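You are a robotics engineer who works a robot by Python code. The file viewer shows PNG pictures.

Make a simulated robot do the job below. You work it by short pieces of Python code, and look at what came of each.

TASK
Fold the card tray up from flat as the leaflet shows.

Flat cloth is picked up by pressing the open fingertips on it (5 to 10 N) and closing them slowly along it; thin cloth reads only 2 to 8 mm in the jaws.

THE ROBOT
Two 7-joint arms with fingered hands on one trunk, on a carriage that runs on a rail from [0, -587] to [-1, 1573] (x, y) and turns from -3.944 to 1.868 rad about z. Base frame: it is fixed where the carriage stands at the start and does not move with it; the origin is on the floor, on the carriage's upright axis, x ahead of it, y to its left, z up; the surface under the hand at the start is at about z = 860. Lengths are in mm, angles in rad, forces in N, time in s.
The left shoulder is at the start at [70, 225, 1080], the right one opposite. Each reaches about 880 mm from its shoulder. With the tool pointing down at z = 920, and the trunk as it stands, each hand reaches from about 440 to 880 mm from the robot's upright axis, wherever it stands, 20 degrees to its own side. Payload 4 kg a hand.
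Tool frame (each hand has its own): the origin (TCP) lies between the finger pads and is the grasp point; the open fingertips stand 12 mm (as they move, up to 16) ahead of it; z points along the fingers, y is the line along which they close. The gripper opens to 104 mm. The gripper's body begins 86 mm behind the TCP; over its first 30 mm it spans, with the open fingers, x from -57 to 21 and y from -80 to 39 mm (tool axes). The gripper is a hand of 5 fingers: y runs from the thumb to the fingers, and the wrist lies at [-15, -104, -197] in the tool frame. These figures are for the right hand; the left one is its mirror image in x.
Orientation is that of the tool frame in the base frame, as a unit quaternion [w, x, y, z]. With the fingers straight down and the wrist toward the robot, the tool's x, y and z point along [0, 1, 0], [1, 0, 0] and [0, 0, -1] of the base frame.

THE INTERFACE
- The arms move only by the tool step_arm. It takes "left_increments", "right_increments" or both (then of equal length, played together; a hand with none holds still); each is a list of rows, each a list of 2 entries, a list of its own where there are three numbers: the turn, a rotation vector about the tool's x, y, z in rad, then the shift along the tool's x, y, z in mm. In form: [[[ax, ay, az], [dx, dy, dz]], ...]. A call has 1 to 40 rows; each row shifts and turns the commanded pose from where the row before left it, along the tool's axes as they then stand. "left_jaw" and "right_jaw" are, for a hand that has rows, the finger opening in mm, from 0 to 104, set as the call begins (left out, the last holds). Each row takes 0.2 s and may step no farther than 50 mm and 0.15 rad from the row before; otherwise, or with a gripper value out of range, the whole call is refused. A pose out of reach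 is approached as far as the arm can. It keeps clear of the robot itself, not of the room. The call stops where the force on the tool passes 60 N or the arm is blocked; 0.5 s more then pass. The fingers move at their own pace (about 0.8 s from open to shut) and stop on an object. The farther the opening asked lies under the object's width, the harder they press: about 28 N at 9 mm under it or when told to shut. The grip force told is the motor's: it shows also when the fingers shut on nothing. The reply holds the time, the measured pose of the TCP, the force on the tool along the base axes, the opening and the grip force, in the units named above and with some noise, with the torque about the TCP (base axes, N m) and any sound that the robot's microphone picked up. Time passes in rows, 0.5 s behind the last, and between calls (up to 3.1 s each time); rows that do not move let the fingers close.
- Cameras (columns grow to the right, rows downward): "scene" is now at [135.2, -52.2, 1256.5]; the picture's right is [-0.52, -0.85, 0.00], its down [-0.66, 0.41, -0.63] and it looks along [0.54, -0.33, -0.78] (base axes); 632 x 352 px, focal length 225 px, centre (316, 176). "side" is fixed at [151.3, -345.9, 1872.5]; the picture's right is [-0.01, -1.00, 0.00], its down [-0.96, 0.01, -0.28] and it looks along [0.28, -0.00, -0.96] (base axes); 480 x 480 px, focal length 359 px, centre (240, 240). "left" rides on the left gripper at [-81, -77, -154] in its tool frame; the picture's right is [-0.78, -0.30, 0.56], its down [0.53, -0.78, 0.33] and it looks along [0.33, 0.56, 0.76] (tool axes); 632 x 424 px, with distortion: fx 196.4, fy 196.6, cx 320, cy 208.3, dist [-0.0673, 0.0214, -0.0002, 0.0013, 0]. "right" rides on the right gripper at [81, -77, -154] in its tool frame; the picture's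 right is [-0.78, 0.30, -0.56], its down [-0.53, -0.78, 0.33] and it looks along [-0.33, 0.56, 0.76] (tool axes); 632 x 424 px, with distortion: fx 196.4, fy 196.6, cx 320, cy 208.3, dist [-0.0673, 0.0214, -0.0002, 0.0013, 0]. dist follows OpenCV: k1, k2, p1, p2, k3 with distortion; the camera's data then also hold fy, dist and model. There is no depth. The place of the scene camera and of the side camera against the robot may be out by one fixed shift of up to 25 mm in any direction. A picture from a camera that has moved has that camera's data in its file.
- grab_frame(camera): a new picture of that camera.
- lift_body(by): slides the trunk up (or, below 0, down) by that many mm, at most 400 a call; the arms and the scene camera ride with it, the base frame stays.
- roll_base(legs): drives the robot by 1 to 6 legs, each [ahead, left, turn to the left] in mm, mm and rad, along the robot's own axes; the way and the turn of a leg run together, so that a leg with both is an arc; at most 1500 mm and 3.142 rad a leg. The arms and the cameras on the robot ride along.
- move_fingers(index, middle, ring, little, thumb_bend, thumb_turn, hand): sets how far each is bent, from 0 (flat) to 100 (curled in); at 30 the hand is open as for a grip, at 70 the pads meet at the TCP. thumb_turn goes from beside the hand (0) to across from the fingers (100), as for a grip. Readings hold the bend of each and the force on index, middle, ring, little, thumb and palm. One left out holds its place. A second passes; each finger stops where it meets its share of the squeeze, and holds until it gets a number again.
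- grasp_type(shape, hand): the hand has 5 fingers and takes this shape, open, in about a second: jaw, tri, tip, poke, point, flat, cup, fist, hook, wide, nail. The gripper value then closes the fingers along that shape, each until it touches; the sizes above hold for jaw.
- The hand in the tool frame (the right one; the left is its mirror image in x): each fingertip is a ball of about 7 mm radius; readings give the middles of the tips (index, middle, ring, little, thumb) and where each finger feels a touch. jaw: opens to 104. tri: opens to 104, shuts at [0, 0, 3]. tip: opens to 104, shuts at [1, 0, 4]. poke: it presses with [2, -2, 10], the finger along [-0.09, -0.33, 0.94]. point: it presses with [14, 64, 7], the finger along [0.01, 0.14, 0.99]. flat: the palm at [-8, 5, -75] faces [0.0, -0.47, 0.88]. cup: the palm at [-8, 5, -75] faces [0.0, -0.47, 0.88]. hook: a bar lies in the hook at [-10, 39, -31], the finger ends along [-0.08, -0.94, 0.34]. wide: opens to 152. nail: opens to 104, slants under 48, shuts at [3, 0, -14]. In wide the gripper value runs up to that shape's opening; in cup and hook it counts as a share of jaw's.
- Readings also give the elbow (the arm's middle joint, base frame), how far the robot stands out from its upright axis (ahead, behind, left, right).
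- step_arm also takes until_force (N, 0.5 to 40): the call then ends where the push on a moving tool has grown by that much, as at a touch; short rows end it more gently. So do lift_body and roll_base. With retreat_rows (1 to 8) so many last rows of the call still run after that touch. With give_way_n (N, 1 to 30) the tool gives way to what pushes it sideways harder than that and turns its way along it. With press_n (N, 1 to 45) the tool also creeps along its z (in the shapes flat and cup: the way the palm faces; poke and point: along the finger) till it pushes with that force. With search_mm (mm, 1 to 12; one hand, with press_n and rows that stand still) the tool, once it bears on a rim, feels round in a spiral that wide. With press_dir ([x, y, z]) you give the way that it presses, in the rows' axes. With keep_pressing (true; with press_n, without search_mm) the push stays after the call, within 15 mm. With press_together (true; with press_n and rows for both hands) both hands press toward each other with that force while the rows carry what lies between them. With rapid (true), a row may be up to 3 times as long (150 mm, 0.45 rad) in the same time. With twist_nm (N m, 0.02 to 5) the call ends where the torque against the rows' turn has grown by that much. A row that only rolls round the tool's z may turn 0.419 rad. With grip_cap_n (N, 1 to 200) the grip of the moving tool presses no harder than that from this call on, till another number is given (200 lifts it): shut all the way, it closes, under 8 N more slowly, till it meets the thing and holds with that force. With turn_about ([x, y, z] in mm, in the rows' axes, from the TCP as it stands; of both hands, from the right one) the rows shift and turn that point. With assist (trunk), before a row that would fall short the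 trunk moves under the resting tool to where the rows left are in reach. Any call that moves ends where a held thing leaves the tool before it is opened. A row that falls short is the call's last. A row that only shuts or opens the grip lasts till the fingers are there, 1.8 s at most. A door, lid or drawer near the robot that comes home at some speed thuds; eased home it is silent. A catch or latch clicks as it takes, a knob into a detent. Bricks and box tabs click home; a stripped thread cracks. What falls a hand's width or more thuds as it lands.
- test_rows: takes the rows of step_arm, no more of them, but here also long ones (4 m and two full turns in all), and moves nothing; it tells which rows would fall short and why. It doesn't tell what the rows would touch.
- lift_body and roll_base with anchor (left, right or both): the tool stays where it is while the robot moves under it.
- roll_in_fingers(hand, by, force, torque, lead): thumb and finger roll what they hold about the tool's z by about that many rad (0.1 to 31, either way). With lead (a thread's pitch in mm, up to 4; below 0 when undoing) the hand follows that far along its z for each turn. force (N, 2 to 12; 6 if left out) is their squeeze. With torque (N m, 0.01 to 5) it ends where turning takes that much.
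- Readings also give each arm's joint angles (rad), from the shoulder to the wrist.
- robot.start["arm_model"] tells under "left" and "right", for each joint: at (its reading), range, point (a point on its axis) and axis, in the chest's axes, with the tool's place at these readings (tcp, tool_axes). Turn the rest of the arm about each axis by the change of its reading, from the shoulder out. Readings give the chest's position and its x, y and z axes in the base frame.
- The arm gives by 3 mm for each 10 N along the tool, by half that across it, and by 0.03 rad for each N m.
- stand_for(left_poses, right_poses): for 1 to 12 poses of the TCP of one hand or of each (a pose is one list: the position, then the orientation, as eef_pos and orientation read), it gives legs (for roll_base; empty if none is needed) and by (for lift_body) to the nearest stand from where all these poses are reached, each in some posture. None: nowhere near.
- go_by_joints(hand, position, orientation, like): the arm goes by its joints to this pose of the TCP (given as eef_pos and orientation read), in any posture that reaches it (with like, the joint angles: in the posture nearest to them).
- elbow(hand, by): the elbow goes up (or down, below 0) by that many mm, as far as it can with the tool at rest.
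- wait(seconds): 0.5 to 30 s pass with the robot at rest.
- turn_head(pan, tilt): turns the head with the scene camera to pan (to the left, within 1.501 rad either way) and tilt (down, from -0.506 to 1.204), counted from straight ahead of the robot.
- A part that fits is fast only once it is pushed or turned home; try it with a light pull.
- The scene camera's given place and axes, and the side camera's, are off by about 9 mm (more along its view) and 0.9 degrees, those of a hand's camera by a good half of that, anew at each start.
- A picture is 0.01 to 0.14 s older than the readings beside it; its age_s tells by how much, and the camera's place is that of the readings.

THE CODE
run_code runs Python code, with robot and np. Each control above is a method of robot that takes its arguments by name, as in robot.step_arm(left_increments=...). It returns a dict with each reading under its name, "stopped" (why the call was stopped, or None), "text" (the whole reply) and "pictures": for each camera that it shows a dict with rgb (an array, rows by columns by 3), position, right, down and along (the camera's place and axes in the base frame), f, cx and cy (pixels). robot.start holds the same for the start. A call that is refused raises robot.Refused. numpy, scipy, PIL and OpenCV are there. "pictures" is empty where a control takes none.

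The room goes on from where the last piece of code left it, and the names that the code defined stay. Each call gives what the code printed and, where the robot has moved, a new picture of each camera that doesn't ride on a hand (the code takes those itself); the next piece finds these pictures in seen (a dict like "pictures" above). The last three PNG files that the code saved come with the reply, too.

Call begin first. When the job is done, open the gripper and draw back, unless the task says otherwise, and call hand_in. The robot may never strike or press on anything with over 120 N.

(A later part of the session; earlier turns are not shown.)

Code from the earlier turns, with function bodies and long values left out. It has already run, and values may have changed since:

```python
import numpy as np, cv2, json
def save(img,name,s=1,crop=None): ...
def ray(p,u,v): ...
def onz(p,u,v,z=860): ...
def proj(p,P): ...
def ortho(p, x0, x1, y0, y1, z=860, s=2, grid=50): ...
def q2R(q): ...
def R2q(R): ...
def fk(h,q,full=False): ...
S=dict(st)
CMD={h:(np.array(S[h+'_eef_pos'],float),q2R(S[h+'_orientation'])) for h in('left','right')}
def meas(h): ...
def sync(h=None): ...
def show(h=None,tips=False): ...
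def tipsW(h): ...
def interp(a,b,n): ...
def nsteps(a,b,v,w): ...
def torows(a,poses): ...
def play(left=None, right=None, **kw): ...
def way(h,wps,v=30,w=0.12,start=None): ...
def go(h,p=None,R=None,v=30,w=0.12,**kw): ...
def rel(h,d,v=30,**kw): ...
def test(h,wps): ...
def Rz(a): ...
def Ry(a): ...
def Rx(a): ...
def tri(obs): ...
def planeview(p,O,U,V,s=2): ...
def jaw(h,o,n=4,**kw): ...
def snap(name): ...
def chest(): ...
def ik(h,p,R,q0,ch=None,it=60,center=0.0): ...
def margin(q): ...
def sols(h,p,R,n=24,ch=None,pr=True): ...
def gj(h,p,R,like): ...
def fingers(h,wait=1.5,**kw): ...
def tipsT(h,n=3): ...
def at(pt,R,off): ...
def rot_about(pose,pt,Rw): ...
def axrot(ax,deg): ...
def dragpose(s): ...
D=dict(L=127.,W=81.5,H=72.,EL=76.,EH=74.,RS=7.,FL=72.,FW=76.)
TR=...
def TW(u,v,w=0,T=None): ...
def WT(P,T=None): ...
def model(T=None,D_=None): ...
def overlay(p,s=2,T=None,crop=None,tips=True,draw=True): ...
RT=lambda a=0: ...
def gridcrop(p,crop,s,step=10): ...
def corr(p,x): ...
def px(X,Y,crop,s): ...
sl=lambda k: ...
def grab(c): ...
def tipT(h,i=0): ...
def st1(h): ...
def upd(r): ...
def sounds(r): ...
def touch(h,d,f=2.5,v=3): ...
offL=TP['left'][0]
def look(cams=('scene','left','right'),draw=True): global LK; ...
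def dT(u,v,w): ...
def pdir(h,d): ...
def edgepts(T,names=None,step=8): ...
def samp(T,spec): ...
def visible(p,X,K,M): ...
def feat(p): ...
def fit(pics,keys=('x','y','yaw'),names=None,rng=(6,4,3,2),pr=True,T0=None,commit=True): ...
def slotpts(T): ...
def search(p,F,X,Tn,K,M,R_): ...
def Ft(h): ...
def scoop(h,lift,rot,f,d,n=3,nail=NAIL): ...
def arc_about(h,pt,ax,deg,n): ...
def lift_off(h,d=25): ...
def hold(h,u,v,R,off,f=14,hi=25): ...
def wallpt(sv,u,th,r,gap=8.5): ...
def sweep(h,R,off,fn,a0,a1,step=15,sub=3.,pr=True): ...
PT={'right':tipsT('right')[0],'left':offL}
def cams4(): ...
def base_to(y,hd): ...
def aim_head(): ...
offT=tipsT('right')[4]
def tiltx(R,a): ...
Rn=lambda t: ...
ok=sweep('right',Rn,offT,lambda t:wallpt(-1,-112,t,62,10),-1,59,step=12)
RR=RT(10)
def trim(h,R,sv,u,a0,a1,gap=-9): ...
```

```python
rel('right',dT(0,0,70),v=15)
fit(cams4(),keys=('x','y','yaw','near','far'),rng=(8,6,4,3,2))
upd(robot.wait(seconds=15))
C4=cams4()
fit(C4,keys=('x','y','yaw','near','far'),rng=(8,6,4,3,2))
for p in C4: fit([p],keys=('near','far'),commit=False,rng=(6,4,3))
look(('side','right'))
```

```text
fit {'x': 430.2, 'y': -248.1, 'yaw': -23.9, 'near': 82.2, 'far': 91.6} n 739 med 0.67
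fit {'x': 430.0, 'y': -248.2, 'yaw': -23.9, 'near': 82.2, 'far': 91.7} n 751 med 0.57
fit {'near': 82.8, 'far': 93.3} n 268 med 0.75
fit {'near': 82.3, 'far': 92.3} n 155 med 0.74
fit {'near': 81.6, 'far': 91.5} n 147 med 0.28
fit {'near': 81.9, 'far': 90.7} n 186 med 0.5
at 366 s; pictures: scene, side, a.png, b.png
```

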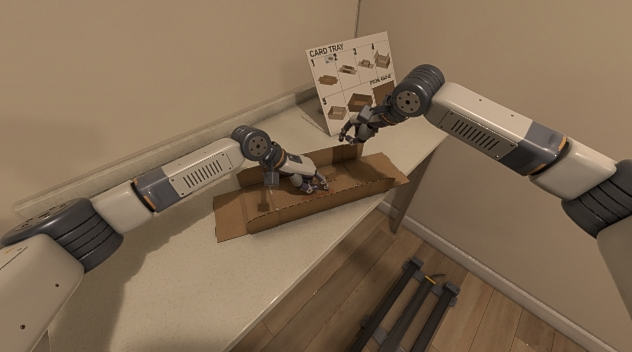

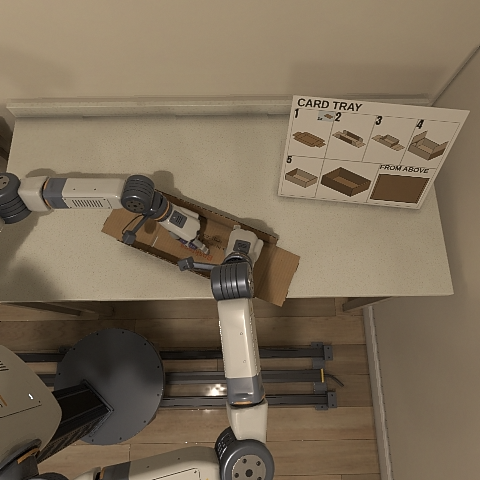

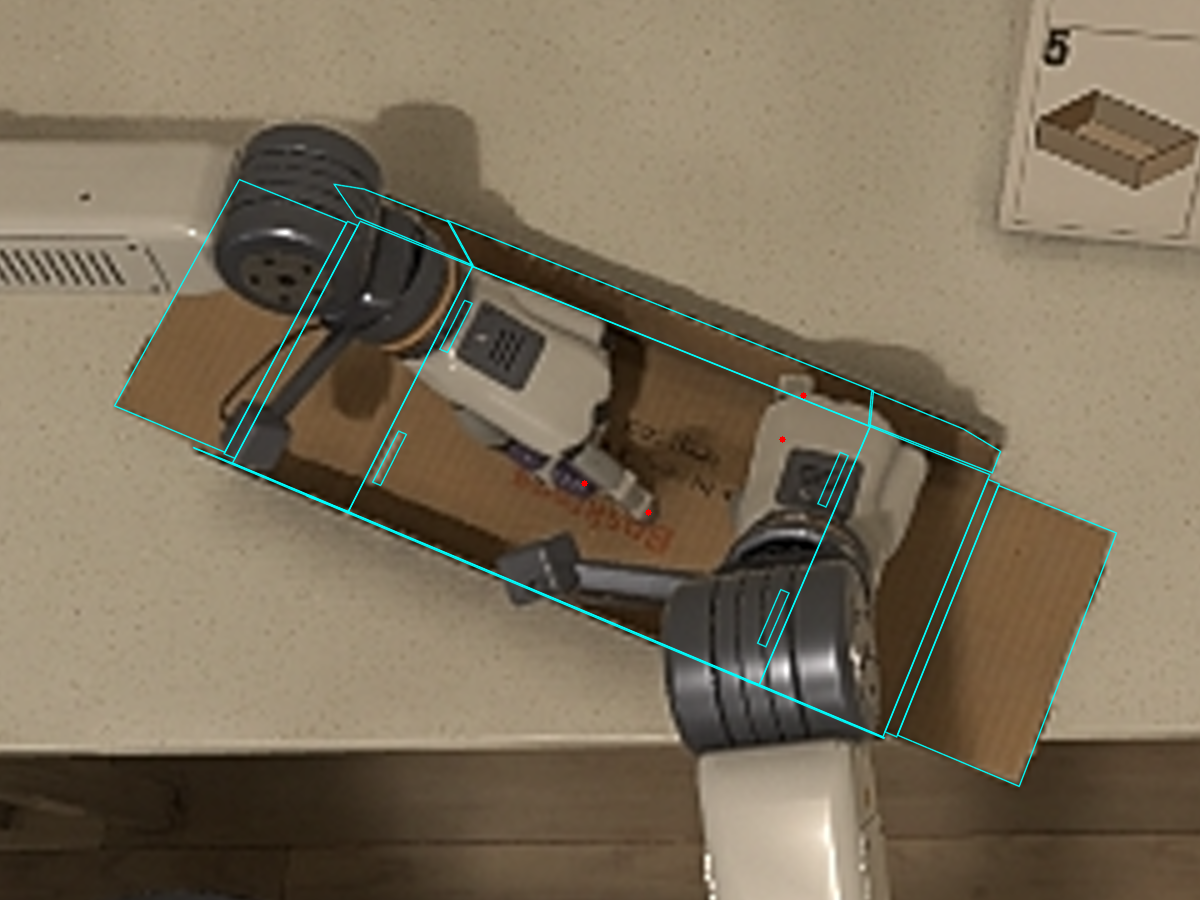

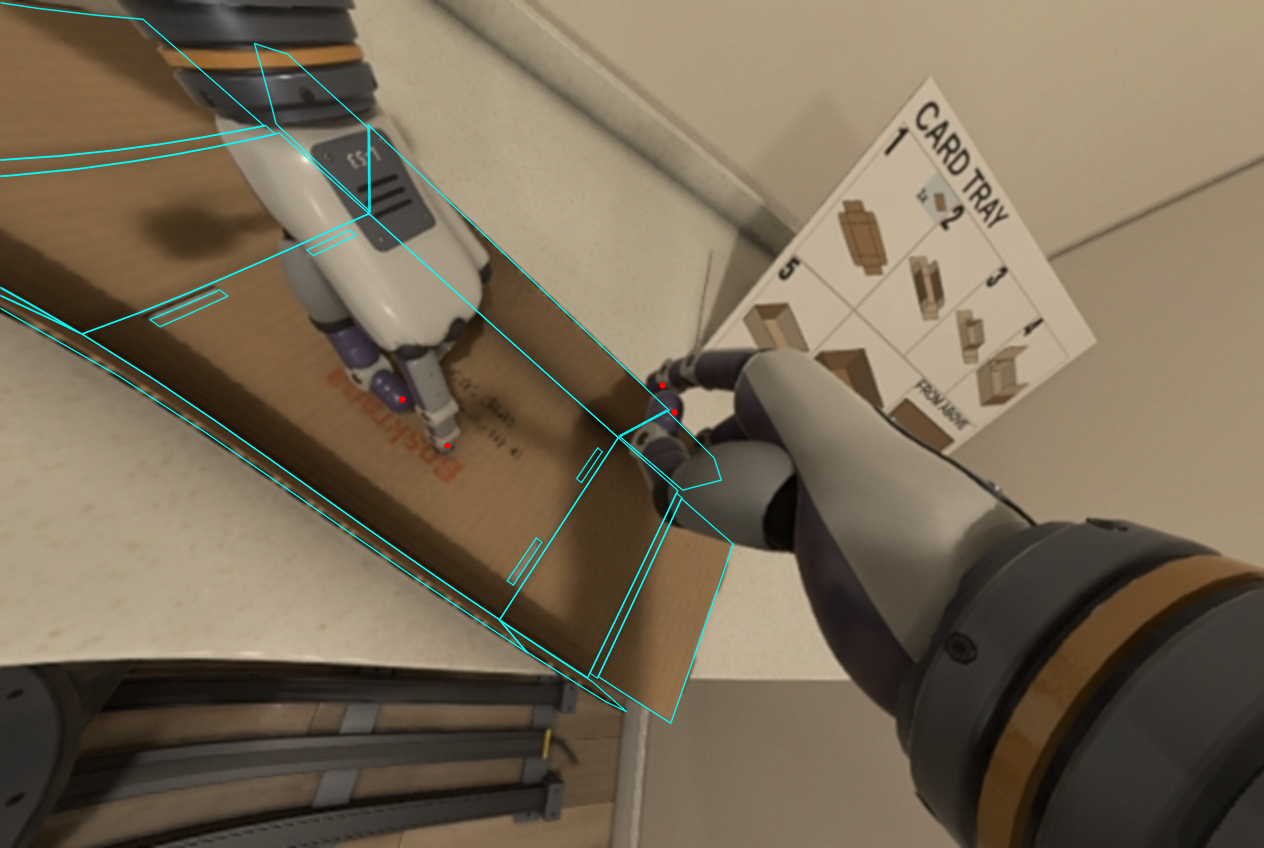

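```python
def caps(lst):
    P=[];Rr=[];N=[]
    for nm,a,b,r in lst:
        a=np.array(a,float);b=np.array(b,float); n=max(2,int(np.linalg.norm(b-a)/5)+1)
        P.append(a+(b-a)*np.linspace(0,1,n)[:,None]); Rr+=[r]*n; N+=[nm]*n
    return np.vstack(P),np.array(Rr,float),np.array(N)
def chain(nm,pts,rs): return [(nm+str(i),pts[i],pts[i+1],rs[i]) for i in range(len(rs))]
BODY=[('palm',(x,28,-82),(x,-45,-122),13) for x in(8,-10,-28,-45)]+[('wrist',(-15,-48,-122),(-15,-71,-153),36),('wrist2',(-15,-90,-178),(-15,-104,-197),50),('cam',(81,-77,-154),(90,-90,-175),24),('camarm',(-15,-71,-153),(85,-88,-172),10)]
MCP=[(7,31,-80),(-11,34,-78),(-28,31,-80),(-46,25,-84)]
CURL=chain('mid',[MCP[1],(-11,28,-35),(-10,3,-34),(-9,-5,-50)],[9.5,9.5,8])+chain('ring',[MCP[2],(-27,22,-38),(-26,-1,-40),(-25,-9,-58)],[9.5,9.5,8])+chain('lit',[MCP[3],(-43,18,-42),(-40,-2,-46),(-37,-9,-64)],[9.5,9.5,8])
THB=(5,-30,-98)
HM={'point':caps(BODY+CURL+chain('idx',[MCP[0],(11,51,-39),(13,59,-16),(13.5,63,0)],[9,8.5,7.5])+chain('thb',[THB,(10,-24,-52),(14,3,-26),(18,30,-27)],[16,10,9])),
 'nail':caps(BODY+CURL+chain('idx',[MCP[0],(3,58,-46),(2,48,-22),(0.5,29.5,-14)],[9,8.5,7.5])+chain('thb',[THB,(1,-45,-56),(1,-54,-22),(1,-30,-14.5)],[16,10,9]))}
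def jawmodel(o):
    y=o/2+7.5; l=list(BODY)
    for nm,m,t in zip(('idx','mid','ring','lit'),MCP,((6,y,3),(-11,y,4),(-28,y,0),(-43,y,-16))):
        m=np.array(m,float);t=np.array(t,float); d=t-m; L=np.linalg.norm(d); n=np.array([0,d[2],-d[1]])/L; b=np.sqrt(max(0,44.5**2-(L/2)**2))*0.8
        l+=chain(nm,[m,m+d*0.5+n*b,m+d*0.8+n*b*0.55,t],[9,8.5,7.5])
    return caps(l+chain('thb',[THB,(1,-32-0.25*y,-56),(0,-0.72*y-13,-23),(0,-y,2)],[16,10,9]))
def spheres(h,pose,shape):
    P,Rr,N=HM[shape] if isinstance(shape,str) else shape
    if h=='left': P=P*[-1,1,1]
    return pose[0]+P@pose[1].T,Rr,N
def polydist(X,v):
    n=np.cross(v[1]-v[0],v[2]-v[1]); n/=np.linalg.norm(n); dz=(X-v[0])@n; ins=np.ones(len(X),bool); de=np.full(len(X),1e9)
    for i in range(len(v)):
        a,b=v[i],v[(i+1)%len(v)]; ins&=(np.cross(b-a,X-a)@n)>0
        t=np.clip((X-a)@(b-a)/((b-a)@(b-a)),0,1); de=np.minimum(de,np.linalg.norm(X-a-t[:,None]*(b-a),axis=1))
    return np.where(ins,abs(dz),de)
def clear(h,pose,shape,T=None,skip=(),other=None,thr=6):
    X,Rr,N=spheres(h,pose,shape); out={}
    items={k:polydist(X,v)-1.3 for k,v in model(T).items() if not k.startswith('slot')}
    items['table']=np.where(X[:,0]>275,X[:,2]-858.5,np.hypot(275-X[:,0],np.maximum(0,X[:,2]-858.5)))
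    items['leaflet']=polydist(X,np.array([[580,-480,860.],[535,-890,860],[685,-916,1121],[730,-493,1124]]))-20
    if other is not None:
        X2,R2,N2=spheres(*other); items['otherhand']=(np.linalg.norm(X[:,None]-X2[None],axis=2)-R2[None]).min(1)-10
    for k,d in items.items():
        d=d-Rr
        for nm in set(N[d<thr]):
            if nm not in skip: out[nm+'~'+k]=round(float(d[N==nm].min()),1)
    return out
def mkchest(y,hd,z): return np.array([0,y,z],float),Rz(np.degrees(hd))
QN=np.array([1.2,0.9,-1.3,1.9,0.9,-1.3,0.6])
def evalstand(y,hd,z,poses):
    ch=mkchest(y,hd,z); m=9; 
    for h,ps in poses.items():
        q=QN
        for p,R in ps:
            q,e,el=ik(h,p,R,q,ch,it=25,center=0.4)
            m=min(m,margin(q) if e<5e-3 else -e, (el[2]-960)/200 if el[0]>200 else 9)
    return m
def beststand(poses,ys=np.arange(-400,351,75),hds=np.arange(-1.0,0.5,0.2),zs=(1180,),top=5):
    c=[]
    for y in ys:
        for hd in hds:
            for z in zs:
                C=Rz(np.degrees(hd)); ds=[]
                for h,ps in poses.items():
                    sg=1 if h=='left' else -1; sh=np.array([0,y,z])+C@[70,225*sg,0]
                    ds+=[np.linalg.norm(p+R@[15*sg,-104.4,-197.3]-sh) for p,R in ps]
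                if min(ds)>290 and max(ds)<625: c.append((min(min(ds)-290,(625-max(ds))*1.5),y,hd,z))
    c.sort(reverse=True); out=sorted([(round(evalstand(y,hd,z,poses),2),round(s),int(y),round(float(hd),2),z) for s,y,hd,z in c[:14]],reverse=True)
    print(out[:top]); return out
def earpt(k,phi,r,w,gap=9,T=None):
    T=T or TR; sv=1 if k[0]=='F' else -1; su=1 if k[1]=='L' else -1
    c,s=np.cos(np.radians(phi)),np.sin(np.radians(phi)); th=np.radians(T['far' if sv>0 else 'near'])
    return TW(su*(D['L']-1+r*c+gap*s),sv*(D['W']+w*np.cos(th)-r*s+gap*c),w)
def earplan(k,phis):
    h='right' if k[1]=='R' else 'left'; sg=1 if h=='right' else -1; out=[]
    for f in phis:
        psi=np.interp(f,[0,40,122],[20,30,70]) if k[0]=='N' else np.interp(f,[0,40,122],[115,105,70])
        w=np.interp(f,[0,45,95],[30,30,52]) if k[0]=='N' else np.interp(f,[0,45,95],[40,38,52])
        out.append(at(earpt(k,f,57,w),RT(sg*psi),PT[h]))
    return out
HOLD_L=at(TW(-20,-25,7),RT(-90),offL)
for k,T0 in(('NR',{}),('FR',{'eNR':88})):
    for f in(0,20,45,70,95,110,122):
        print(k,f,clear('right',earplan(k,[f])[0],'point',dict(TR,**T0,**{'e'+k:f}),skip=('idx2',),other=('left',HOLD_L,'point')))
beststand({'right':earplan('NR',[0,60,122])+earplan('FR',[122,60,0]),'left':[HOLD_L]},zs=(1180,1280))
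```

```text
NR 0 {'idx1~eNR': 0.8, 'idx0~eNR': 5.9}
NR 20 {'idx1~eNR': 1.5}
NR 45 {'idx1~eNR': 2.2}
NR 70 {'idx1~eNR': 2.8}
NR 95 {'idx1~eNR': 3.1}
NR 110 {'idx1~eNR': 3.2}
NR 122 {'idx1~eNR': 3.2}
FR 0 {'idx1~eFR': 2.0}
FR 20 {'idx1~eFR': 2.9}
FR 45 {'idx1~eFR': 3.5}
FR 70 {'idx1~eFR': 3.7}
FR 95 {'idx1~eFR': 3.7}
FR 110 {'idx1~eFR': 3.5}
FR 122 {'idx1~eFR': 3.2}
[(np.float64(0.35), 55, -400, -0.6, 1280), (np.float64(0.28), 35, -400, -0.4, 1280), (np.float64(0.19), 10, -325, -0.6, 1280), (np.float64(0.19), 9, -400, -0.2, 1280), (np.float64(0.18), 15, -325, -0.8, 1280)]
at 366 s; pictures: none, as the robot has not moved
```

```python
def curstand(): return S['robot x, y, heading'][1],S['robot x, y, heading'][2],S['chest position'][2]
print(evalstand(*curstand(),{'right':earplan('NR',[-10,60,122])}))
def foldear(k,top=120,start=-14,pr=True):
    h='right' if k[1]=='R' else 'left'
    p0=earplan(k,[start])[0]; up=(np.r_[p0[0][:2],TR['z']+112],p0[1])
    if CMD[h][0][2]<up[0][2]-3: go(h,np.r_[CMD[h][0][:2],up[0][2]],v=15)
    r=play(**{h:way(h,[up],v=25)}); r=play(**{h:way(h,[p0],v=12)})
    if r['stopped']: return
    edges=np.linspace(start,top,max(2,int((top-start)/27)+2))
    for a,b in zip(edges[:-1],edges[1:]):
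        r=play(**{h:way(h,earplan(k,np.linspace(a,b,7)[1:]),v=8,w=0.1)})
        if pr: print('phi %.0f'%b,tipT(h),'F',Ft(h),S[h+'_finger forces'])
        if r['stopped'] or np.linalg.norm(Ft(h))>8: print('abort'); return
    TR['e'+k]=float(top)
    fit(cams4(),keys=('x','y','yaw','near','far','e'+k),rng=(8,6,4,3,2))
    play(**{h:way(h,earplan(k,[top]),v=8)+[(earpt(k,f,57,52)-earplan(k,[top])[0][1]@PT[h],earplan(k,[top])[0][1]) for f in np.linspace(top,top-48,10)[1:]]})
    rel(h,[0,0,60],v=12)
    TR['e'+k]=float(top-33)
    fit(cams4(),keys=('x','y','yaw','near','far','e'+k),rng=(10,8,6,4,3,2))
foldear('NR')
look(('side','right'))
```

```text
0.5445667716489333
phi 13 [-181.9  -81.6   28.4] F [-0.7 -0.  -0.5] [0.9, 0.0, 0.0, 0.0, 0.0, 0.1]
phi 40 [-175.2  -54.7   29.7] F [-0.9 -1.3 -0.2] [1.2, 0.1, 0.0, 0.1, 0.1, 0.1]
phi 66 [-156.9  -37.    38.7] F [-1.4 -1.2  0.4] [1.0, 0.0, 0.0, 0.0, 0.0, 0.0]
phi 93 [-130.9  -30.3   50.5] F [-0.3 -0.2  0.5] [0.6, 0.0, 0.0, 0.0, 0.1, 0.0]
phi 120 [-105.   -35.2   52. ] F [-0.9  0.2  0.4] [0.7, 0.0, 0.0, 0.1, 0.0, 0.1]
fit {'x': 428.3, 'y': -247.5, 'yaw': -23.7, 'near': 80.5, 'far': 90.5, 'eNR': 121.4} n 751 med 0.6
fit {'x': 427.2, 'y': -248.4, 'yaw': -23.6, 'near': 80.0, 'far': 90.0, 'eNR': 83.4} n 769 med 0.55
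at 383 s; pictures: scene, side, a.png, b.png
```

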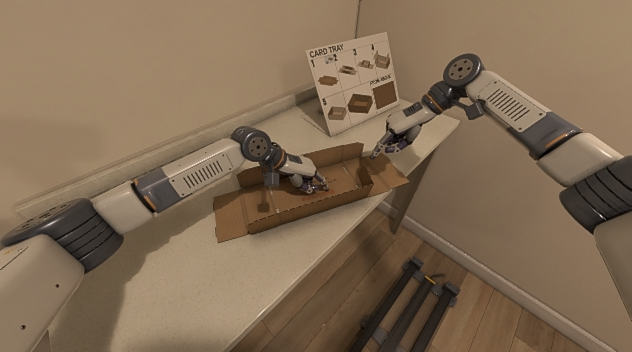

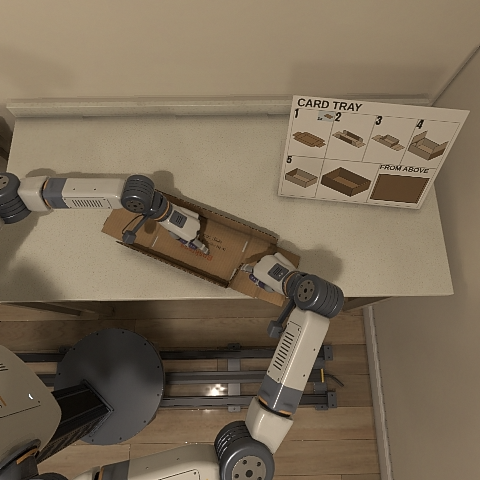

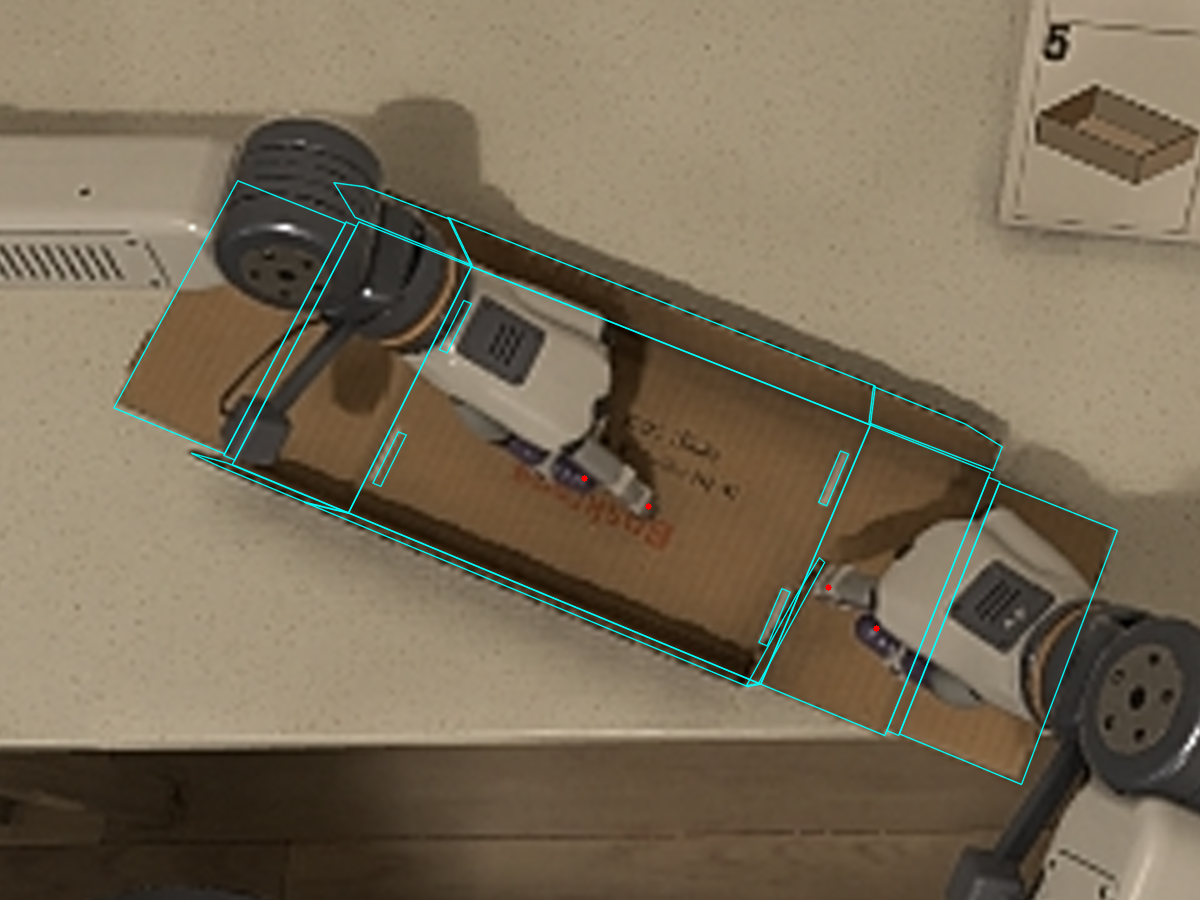

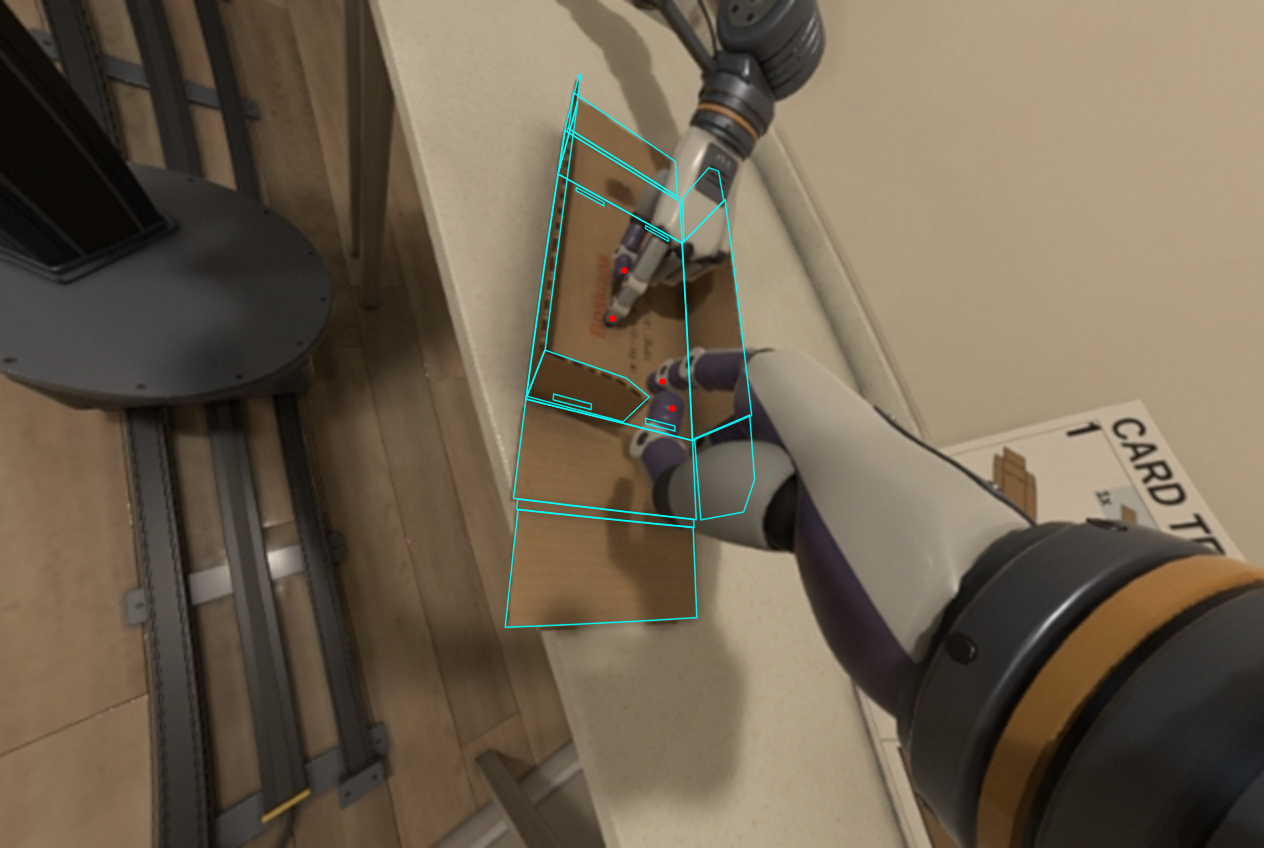

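```python
lift_off('left',30); rel('left',[0,0,110],v=20); rel('right',[0,0,50],v=20)
HOLD_L=at(TW(-20,-25,7),RT(-75),offL)
print(clear('left',HOLD_L,'point'))
o=beststand({'right':earplan('FR',[122,60,-12]),'left':[HOLD_L]},ys=np.arange(-250,151,50),hds=np.arange(-0.8,0.11,0.15),zs=(1180,1250))
```

```text
{'idx2~base': -1.4, 'idx2~table': 2.4}
[(np.float64(0.45), 83, -150, -0.35, 1250), (np.float64(0.42), 75, -50, -0.05, 1250), (np.float64(0.41), 72, -100, -0.2, 1250), (np.float64(0.41), 54, -100, -0.35, 1250), (np.float64(0.4), 71, -200, -0.35, 1250)]
at 388 s; pictures: scene, side
```

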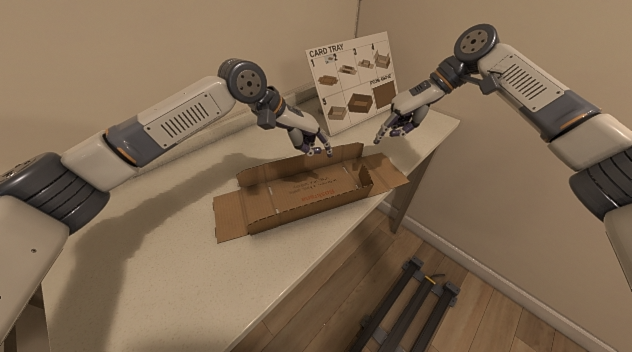

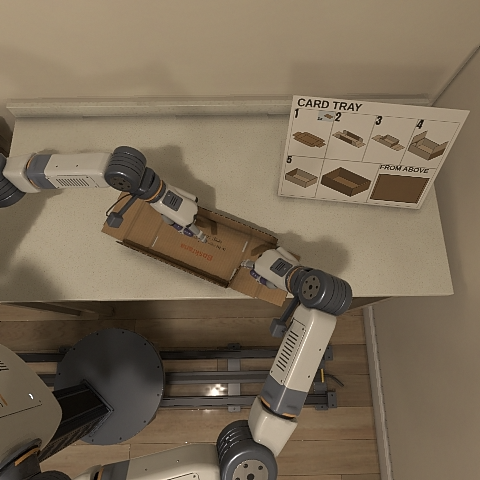

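```python
def stand(y,hd,z=None,anchor='both',n=3):
    kw={'anchor':anchor} if anchor else {}
    if z is not None and abs(z-S['chest position'][2])>12:
        r=upd(robot.lift_body(by=float(z-S['chest position'][2]),**kw))
        if r['stopped']: print(r['stopped'])
    x0,y0,h0=S['robot x, y, heading']; legs=[]; h=h0
    for i in range(n):
        dy=(y-y0)/n
        if abs(y-y0)>8: legs.append([float(np.sin(h)*dy),float(np.cos(h)*dy),0.])
        if abs(hd-h0)>0.015: legs.append([0.,0.,float((hd-h0)/n)]); h+=(hd-h0)/n
    if legs:
        r=upd(robot.roll_base(legs=legs,**kw))
        if r['stopped']: print(r['stopped'])
    old={h:CMD[h][0] for h in CMD}; sync(); print('stand',curstand(),{h:CMD[h][0]-old[h] for h in CMD}); aim_head()
stand(-130,-0.33,1250); show()
RL=RT(-75)
go('left',*at(TW(-20,-25,110),RL,offL)); hold('left',-20,-25,RL,offL,12)
fit(cams4(),keys=('x','y','yaw','near','far','eNR'))
p0=earplan('FR',[-14])[0]
test('right',[(p0[0]+[0,0,80],p0[1])]+earplan('FR',[-14,20,60,90,124]))
```

```text
stand (-126.8, -0.335, 1248.6) {'left': array([ -0.2,  -3.4, -10.7]), 'right': array([1.7, 1. , 0.2])}
left p [ 440.9 -221.2  994.4] err [-0.1  0.2  0.1] rerr 0.000 F [-0.1, -0.6, -1.0] M [0.02, -0.01, 0.01] open 0.1 ff [0.0, 0.1, 0.0, 0.0, 0.0, 0.0] q [1.12, 0.72, -1.19, 1.93, 1.62, -1.19, -0.57]
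right p [ 299.  -424.7 1023.4] err [0.2 0.3 0. ] rerr 0.000 F [-0.4, -0.2, -0.2] M [0.02, -0.01, 0.01] open 0.0 ff [0.1, 0.0, 0.0, 0.0, 0.0, 0.1] q [1.08, 1.3, -1.15, 2.37, 1.5, -0.98, -0.11]
STOPPED stopped in row 9 (left hand): the force on the tool changed by as much as was asked; the commanded pose now lies on the row's line, as far along as the tool got
L idx [-22.5 -25.3   7.2] thb [  8.9 -37.9  33. ] F(uvw) [ 3.2 -0.3 11.9] ff [11.3, 0.0, 0.0, 0.1, 0.1, 0.0] touch [[-15.8, 66.0, 5.3], None, None, None, None] err [0. 0. 0.]
fit {'x': 428.2, 'y': -248.1, 'yaw': -23.7, 'near': 79.0, 'far': 91.7, 'eNR': 81.9} n 780 med 0.75
every row is in reach
right fingertips at the last pose, as now bent (base frame): [[412.0, -352.0, 912.0], [381.0, -419.0, 970.0], [389.0, -431.0, 975.0], [398.0, -440.0, 979.0], [387.0, -374.0, 939.0]]
at 409 s; pictures: scene, side
```

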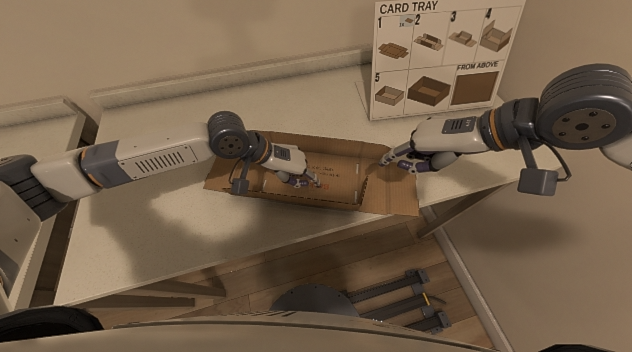

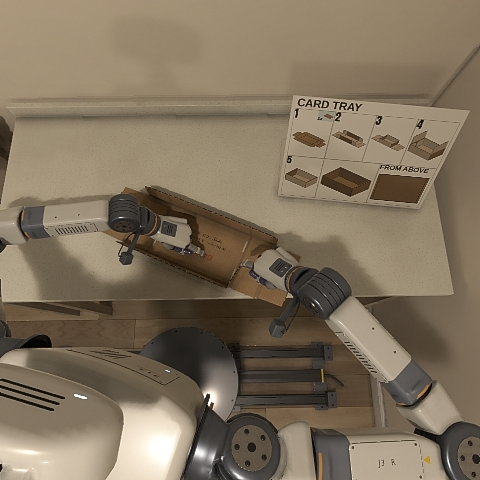

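```python
print(clear('right',p0,'point',thr=30))
foldear('FR',top=123)
look(('side',))
```

```text
{'idx2~eFR': 13.9, 'idx1~eFR': 15.5, 'thb2~eFR': 26.0, 'idx0~eFR': 23.5}
phi 9 [-181.5   79.9   37.3] F [ 1.   0.1 -0.7] [0.6, 0.1, 0.0, 0.1, 0.0, 0.1]
phi 32 [-183.3   64.4   38.2] F [-3.3  6.1  3.6] [7.9, 0.1, 0.0, 0.0, 0.1, 0.0]
phi 54 [-164.5   41.6   43.1] F [-4.6  7.4  5.2] [9.2, 0.0, 0.0, 0.0, 0.0, 0.0]
abort
at 419 s; pictures: scene, side, a.png
```

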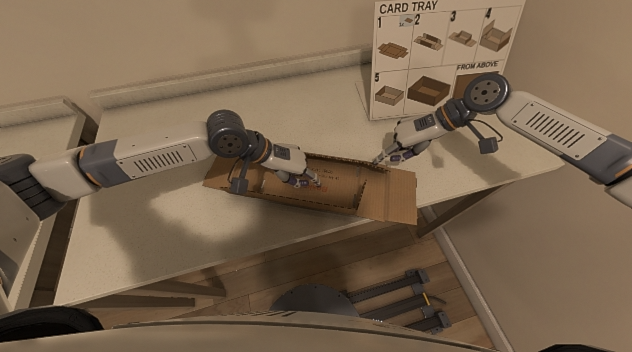

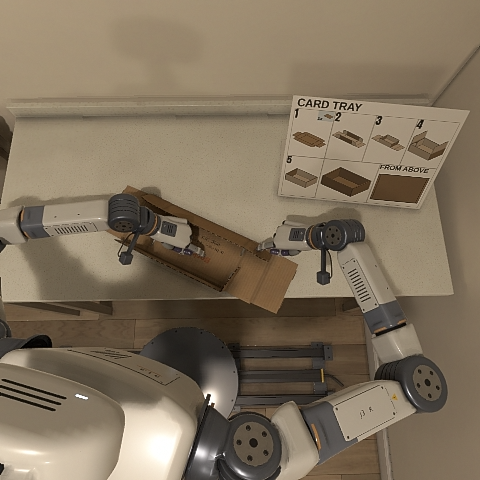

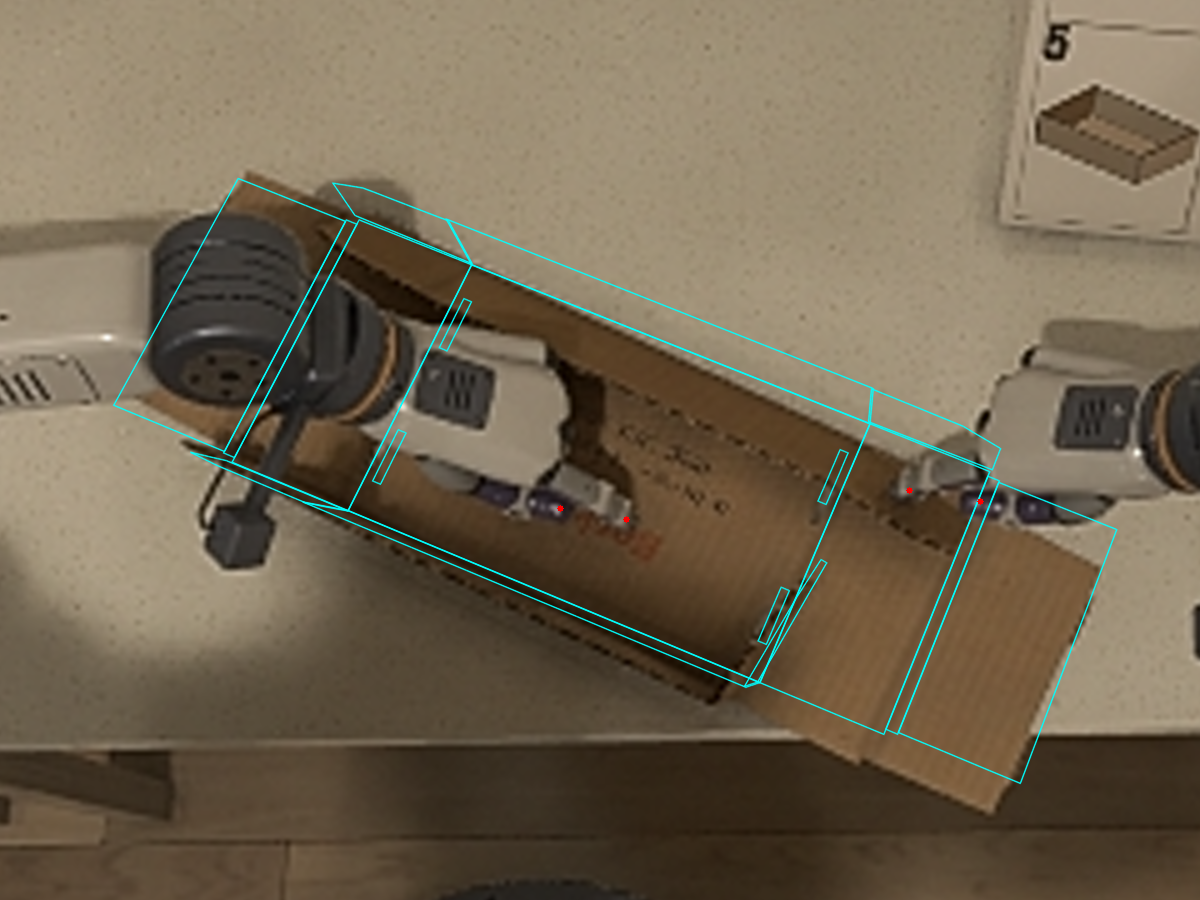

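```python
look(('right',),draw=False)
for i in range(3):
    rel('right',dT(-4,20,3),v=5); st1('right')
rel('right',[0,0,70],v=12)
TR.update(yaw=-28.,x=421.,far=100.)
fit(cams4(),keys=('x','y','yaw','near','far','eNR','eFR'),rng=(12,10,8,6,4,3,2))
LK['side']=grab('side'); save(overlay(LK['side'],5,crop=(80,160,320,330)),'b.png')
```

```text
R idx [-169.7   59.6   43.1] thb [-203.9   61.8   70.2] F(uvw) [0.2 2.1 1.3] ff [2.2, 0.0, 0.0, 0.0, 0.0, 0.0] touch [[18.8, 69.3, 6.0], None, None, None, None] err [ 1.4 -0.3 -0.7]
R idx [-174.4   77.2   43.9] thb [-207.6   79.7   71.7] F(uvw) [1.  0.5 0.6] ff [0.1, 0.0, 0.0, 0.1, 0.1, 0.1] touch None err [-0.2  0.8 -2.1]
R idx [-178.6   98.    47.2] thb [-211.9  100.4   75. ] F(uvw) [-0.5  0.4  0. ] ff [0.0, 0.0, 0.1, 0.0, 0.1, 0.0] touch None err [ 0.3  0.3 -1.9]
fit {'x': 421.5, 'y': -244.1, 'yaw': -27.0, 'near': 78.4, 'far': 99.2, 'eNR': 82.5, 'eFR': -0.9} n 835 med 0.79
at 425 s; pictures: scene, side, a.png, b.png
```

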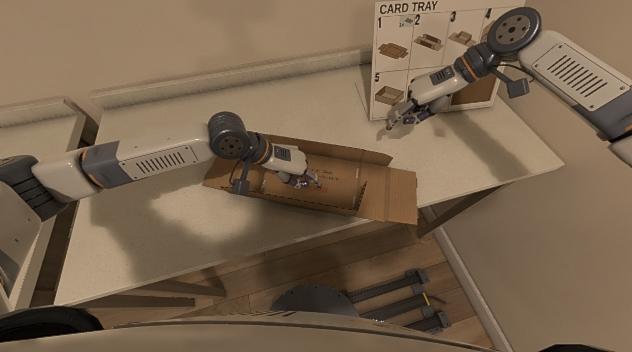

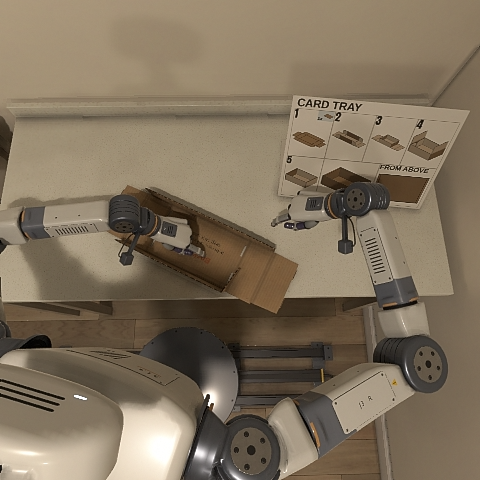

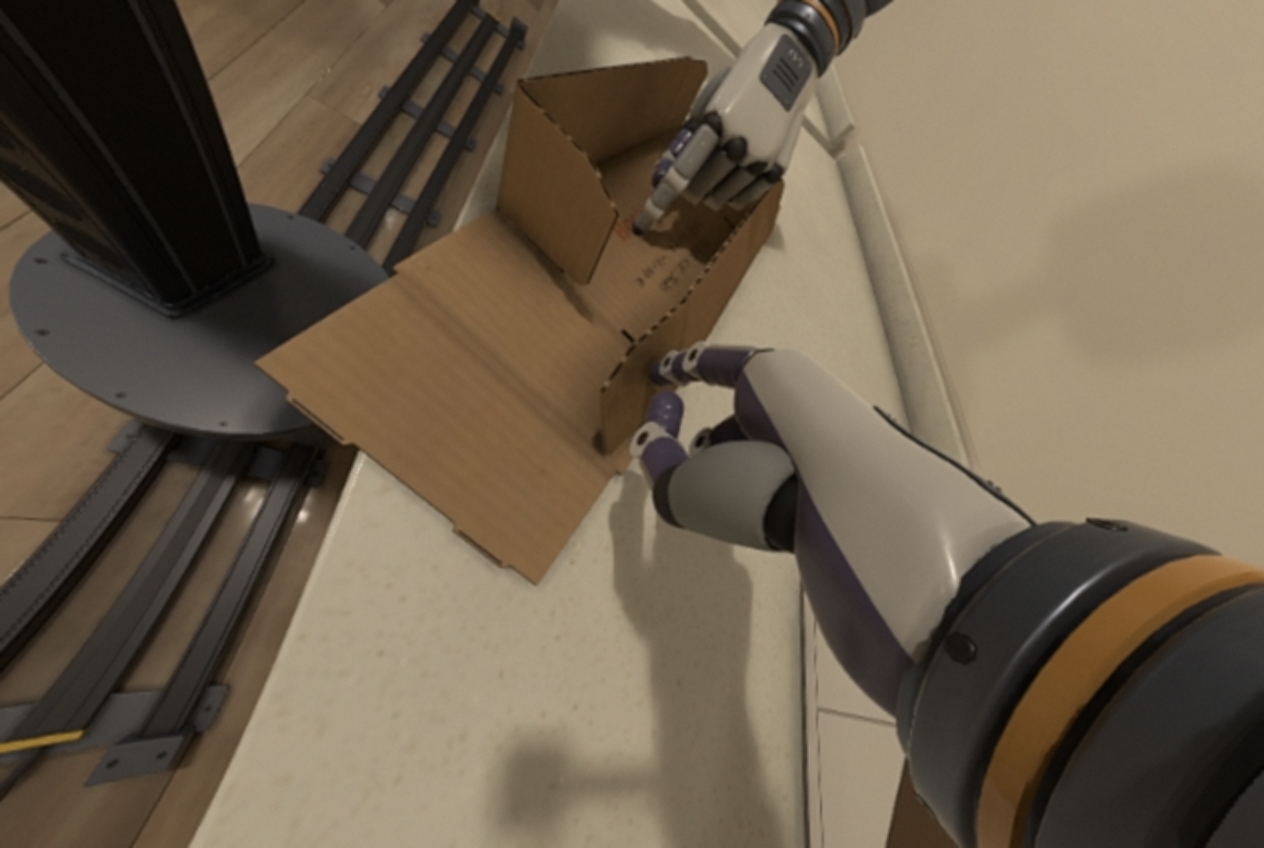

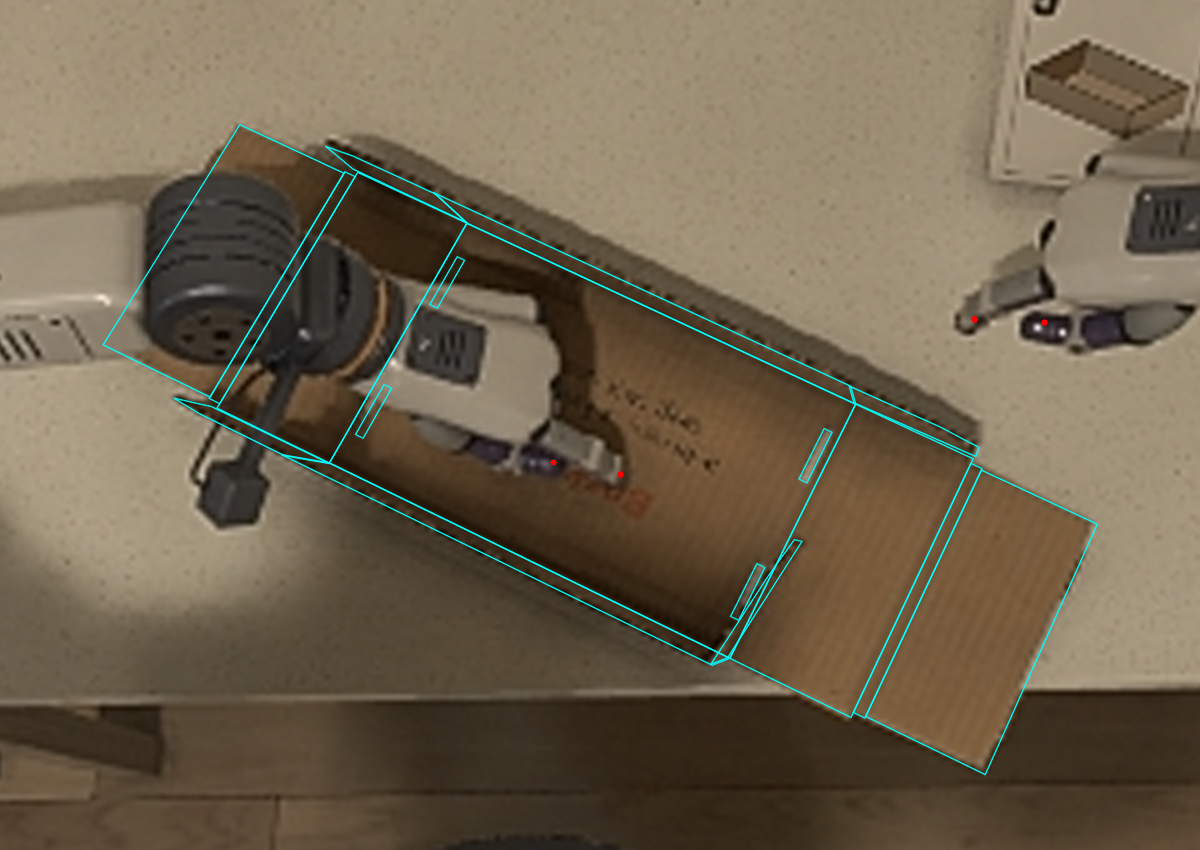

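```python
RR=RT(55)
for t in(112,90,68): print(t,clear('right',at(wallpt(1,-100,t,62,-9),RR,PT['right']),'point',dict(TR,far=min(t,99)),skip=('idx2',),other=('left',meas('left'),'point')))
play(right=way('right',[at(TW(-100,45,120),RR,PT['right'])],v=20))
play(right=way('right',[at(wallpt(1,-100,112,62,-9),RR,PT['right'])],v=12))
sweep('right',RR,PT['right'],lambda t:wallpt(1,-100,t,62,-9),112,69,step=22)
sweep('right',RR,PT['right'],lambda t:wallpt(1,-100,t,62,-9),69,100,step=40,pr=False)
rel('right',[0,0,55],v=12)
TR['far']=80.
fit(cams4(),keys=('x','y','yaw','near','far','eNR','eFR'),rng=(10,8,6,4,3,2))
```

```text
112 {}
90 {'idx1~far': 2.0}
68 {}
a 90 tip [-99.6  72.5  60.2] F [ 0.8 -0.3  0.9] ff [0.3, 0.0, 0.0, 0.1, 0.1, 0.0] other [ 0.7 -2.5 11.2]
a 69 tip [-98.3  95.7  58.4] F [-0.6 -2.3  0.2] ff [1.9, 0.0, 0.1, 0.0, 0.1, 0.1] other [ 0.9 -1.7 11.7]
fit {'x': 421.6, 'y': -243.5, 'yaw': -27.1, 'near': 78.4, 'far': 88.0, 'eNR': 81.0, 'eFR': 0.2} n 782 med 0.73
at 437 s; pictures: scene, side
```

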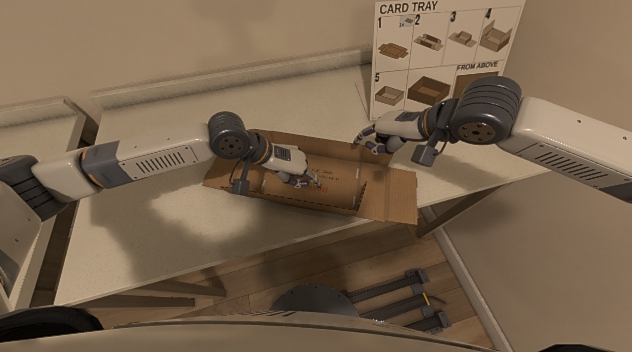

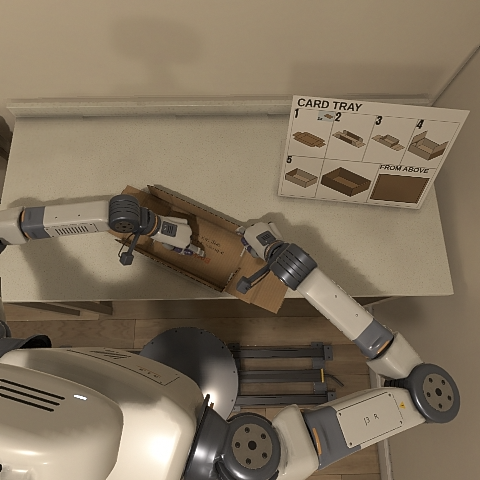

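```python
def earplan(k,phis):
    h='right' if k[1]=='R' else 'left'; sg=1 if h=='right' else -1; out=[]
    for f in phis:
        psi=np.interp(f,[0,40,122],[20,30,70]) if k[0]=='N' else np.interp(f,[0,40,122],[120,108,70])
        w=np.interp(f,[0,45,95],[22,28,52]) if k[0]=='N' else np.interp(f,[0,55,105],[13,24,52])
        out.append(at(earpt(k,f,60,w),RT(sg*psi),PT[h]))
    return out
def foldear(k,top=120,start=-14,step=14,lim=3.0):
    h='right' if k[1]=='R' else 'left'
    p0=earplan(k,[start])[0]; up=(np.r_[p0[0][:2],TR['z']+112],p0[1])
    if CMD[h][0][2]<up[0][2]-3: go(h,np.r_[CMD[h][0][:2],up[0][2]],v=15)
    r=play(**{h:way(h,[up],v=25)}); r=play(**{h:way(h,[p0],v=12)})
    if r['stopped']: return
    edges=np.linspace(start,top,max(2,int((top-start)/step)+2))
    for a,b in zip(edges[:-1],edges[1:]):
        r=play(**{h:way(h,earplan(k,np.linspace(a,b,4)[1:]),v=8,w=0.1)})
        print('phi %.0f'%b,tipT(h),'F',Ft(h),S[h+'_finger forces'])
        if r['stopped'] or max(S[h+'_finger forces'])>lim: print('abort'); return
    TR['e'+k]=float(top); Rf=earplan(k,[top])[0][1]
    fit(cams4(),keys=('x','y','yaw','near','far','e'+k),rng=(8,6,4,3,2))
    play(**{h:[at(earpt(k,f,60,52),Rf,PT[h]) for f in np.linspace(top,top-48,10)[1:]]})
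    rel(h,[0,0,60],v=12)
    TR['e'+k]=float(top-36)
    fit(cams4(),keys=('x','y','yaw','near','far','e'+k),rng=(10,8,6,4,3,2))
TR['eFR']=0.
for f in(-14,0,20,45,70,95,110,122):
    print(f,clear('right',earplan('FR',[f])[0],'point',dict(TR,eFR=max(0,f)),skip=('idx2','idx1'),other=('left',meas('left'),'point')))
p0=earplan('FR',[-14])[0]
t=test('right',[(p0[0]+[0,0,100],p0[1])]+earplan('FR',[-14,20,60,90,124]))
if 'every row' in t['text']: foldear('FR',top=123)
```

```text
-14 {}
0 {'idx0~eFR': 5.7}
20 {}
45 {}
70 {}
95 {}
110 {}
122 {}
every row is in reach
right fingertips at the last pose, as now bent (base frame): [[400.0, -345.0, 911.0], [366.0, -410.0, 970.0], [374.0, -423.0, 975.0], [382.0, -432.0, 979.0], [374.0, -365.0, 938.0]]
phi -0 [-184.1   93.5    9.3] F [-0.3  0.3  0. ] [0.0, 0.0, 0.1, 0.0, 0.0, 0.0]
phi 13 [-188.1   76.9   13.4] F [0.5 0.5 1.2] [0.7, 0.1, 0.0, 0.0, 0.1, 0.0]
phi 27 [-184.3   63.9   16.5] F [-0.8  1.8 -0.1] [1.0, 0.0, 0.0, 0.0, 0.0, 0.0]
phi 41 [-178.8   49.5   21.5] F [-1.3  0.3  0. ] [1.4, 0.0, 0.1, 0.0, 0.1, 0.0]
phi 54 [-169.8   38.8   20.2] F [-0.3  2.3 -0.4] [1.2, 0.1, 0.0, 0.0, 0.1, 0.1]
phi 68 [-156.9   28.3   28.6] F [-0.3  1.2  0.3] [1.1, 0.0, 0.1, 0.0, 0.1, 0.0]
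phi 82 [-142.8   24.1   39.4] F [-0.4 -0.1  0.4] [0.7, 0.1, 0.1, 0.0, 0.0, 0.0]
phi 96 [-129.4   21.2   45.5] F [-1.   0.4  0.1] [0.7, 0.1, 0.0, 0.0, 0.0, 0.1]
phi 109 [-113.    23.1   50.8] F [-1.2  0.3 -0.3] [0.6, 0.0, 0.1, 0.0, 0.0, 0.1]
phi 123 [-101.8   26.6   49. ] F [-1.8  0.2  1. ] [1.0, 0.0, 0.0, 0.0, 0.0, 0.1]
fit {'x': 422.2, 'y': -244.4, 'yaw': -26.8, 'near': 78.0, 'far': 91.8, 'eFR': 124.5} n 790 med 0.8
fit {'x': 422.6, 'y': -244.0, 'yaw': -26.9, 'near': 77.7, 'far': 91.6, 'eFR': 81.8} n 824 med 0.78
at 457 s; pictures: scene, side
```

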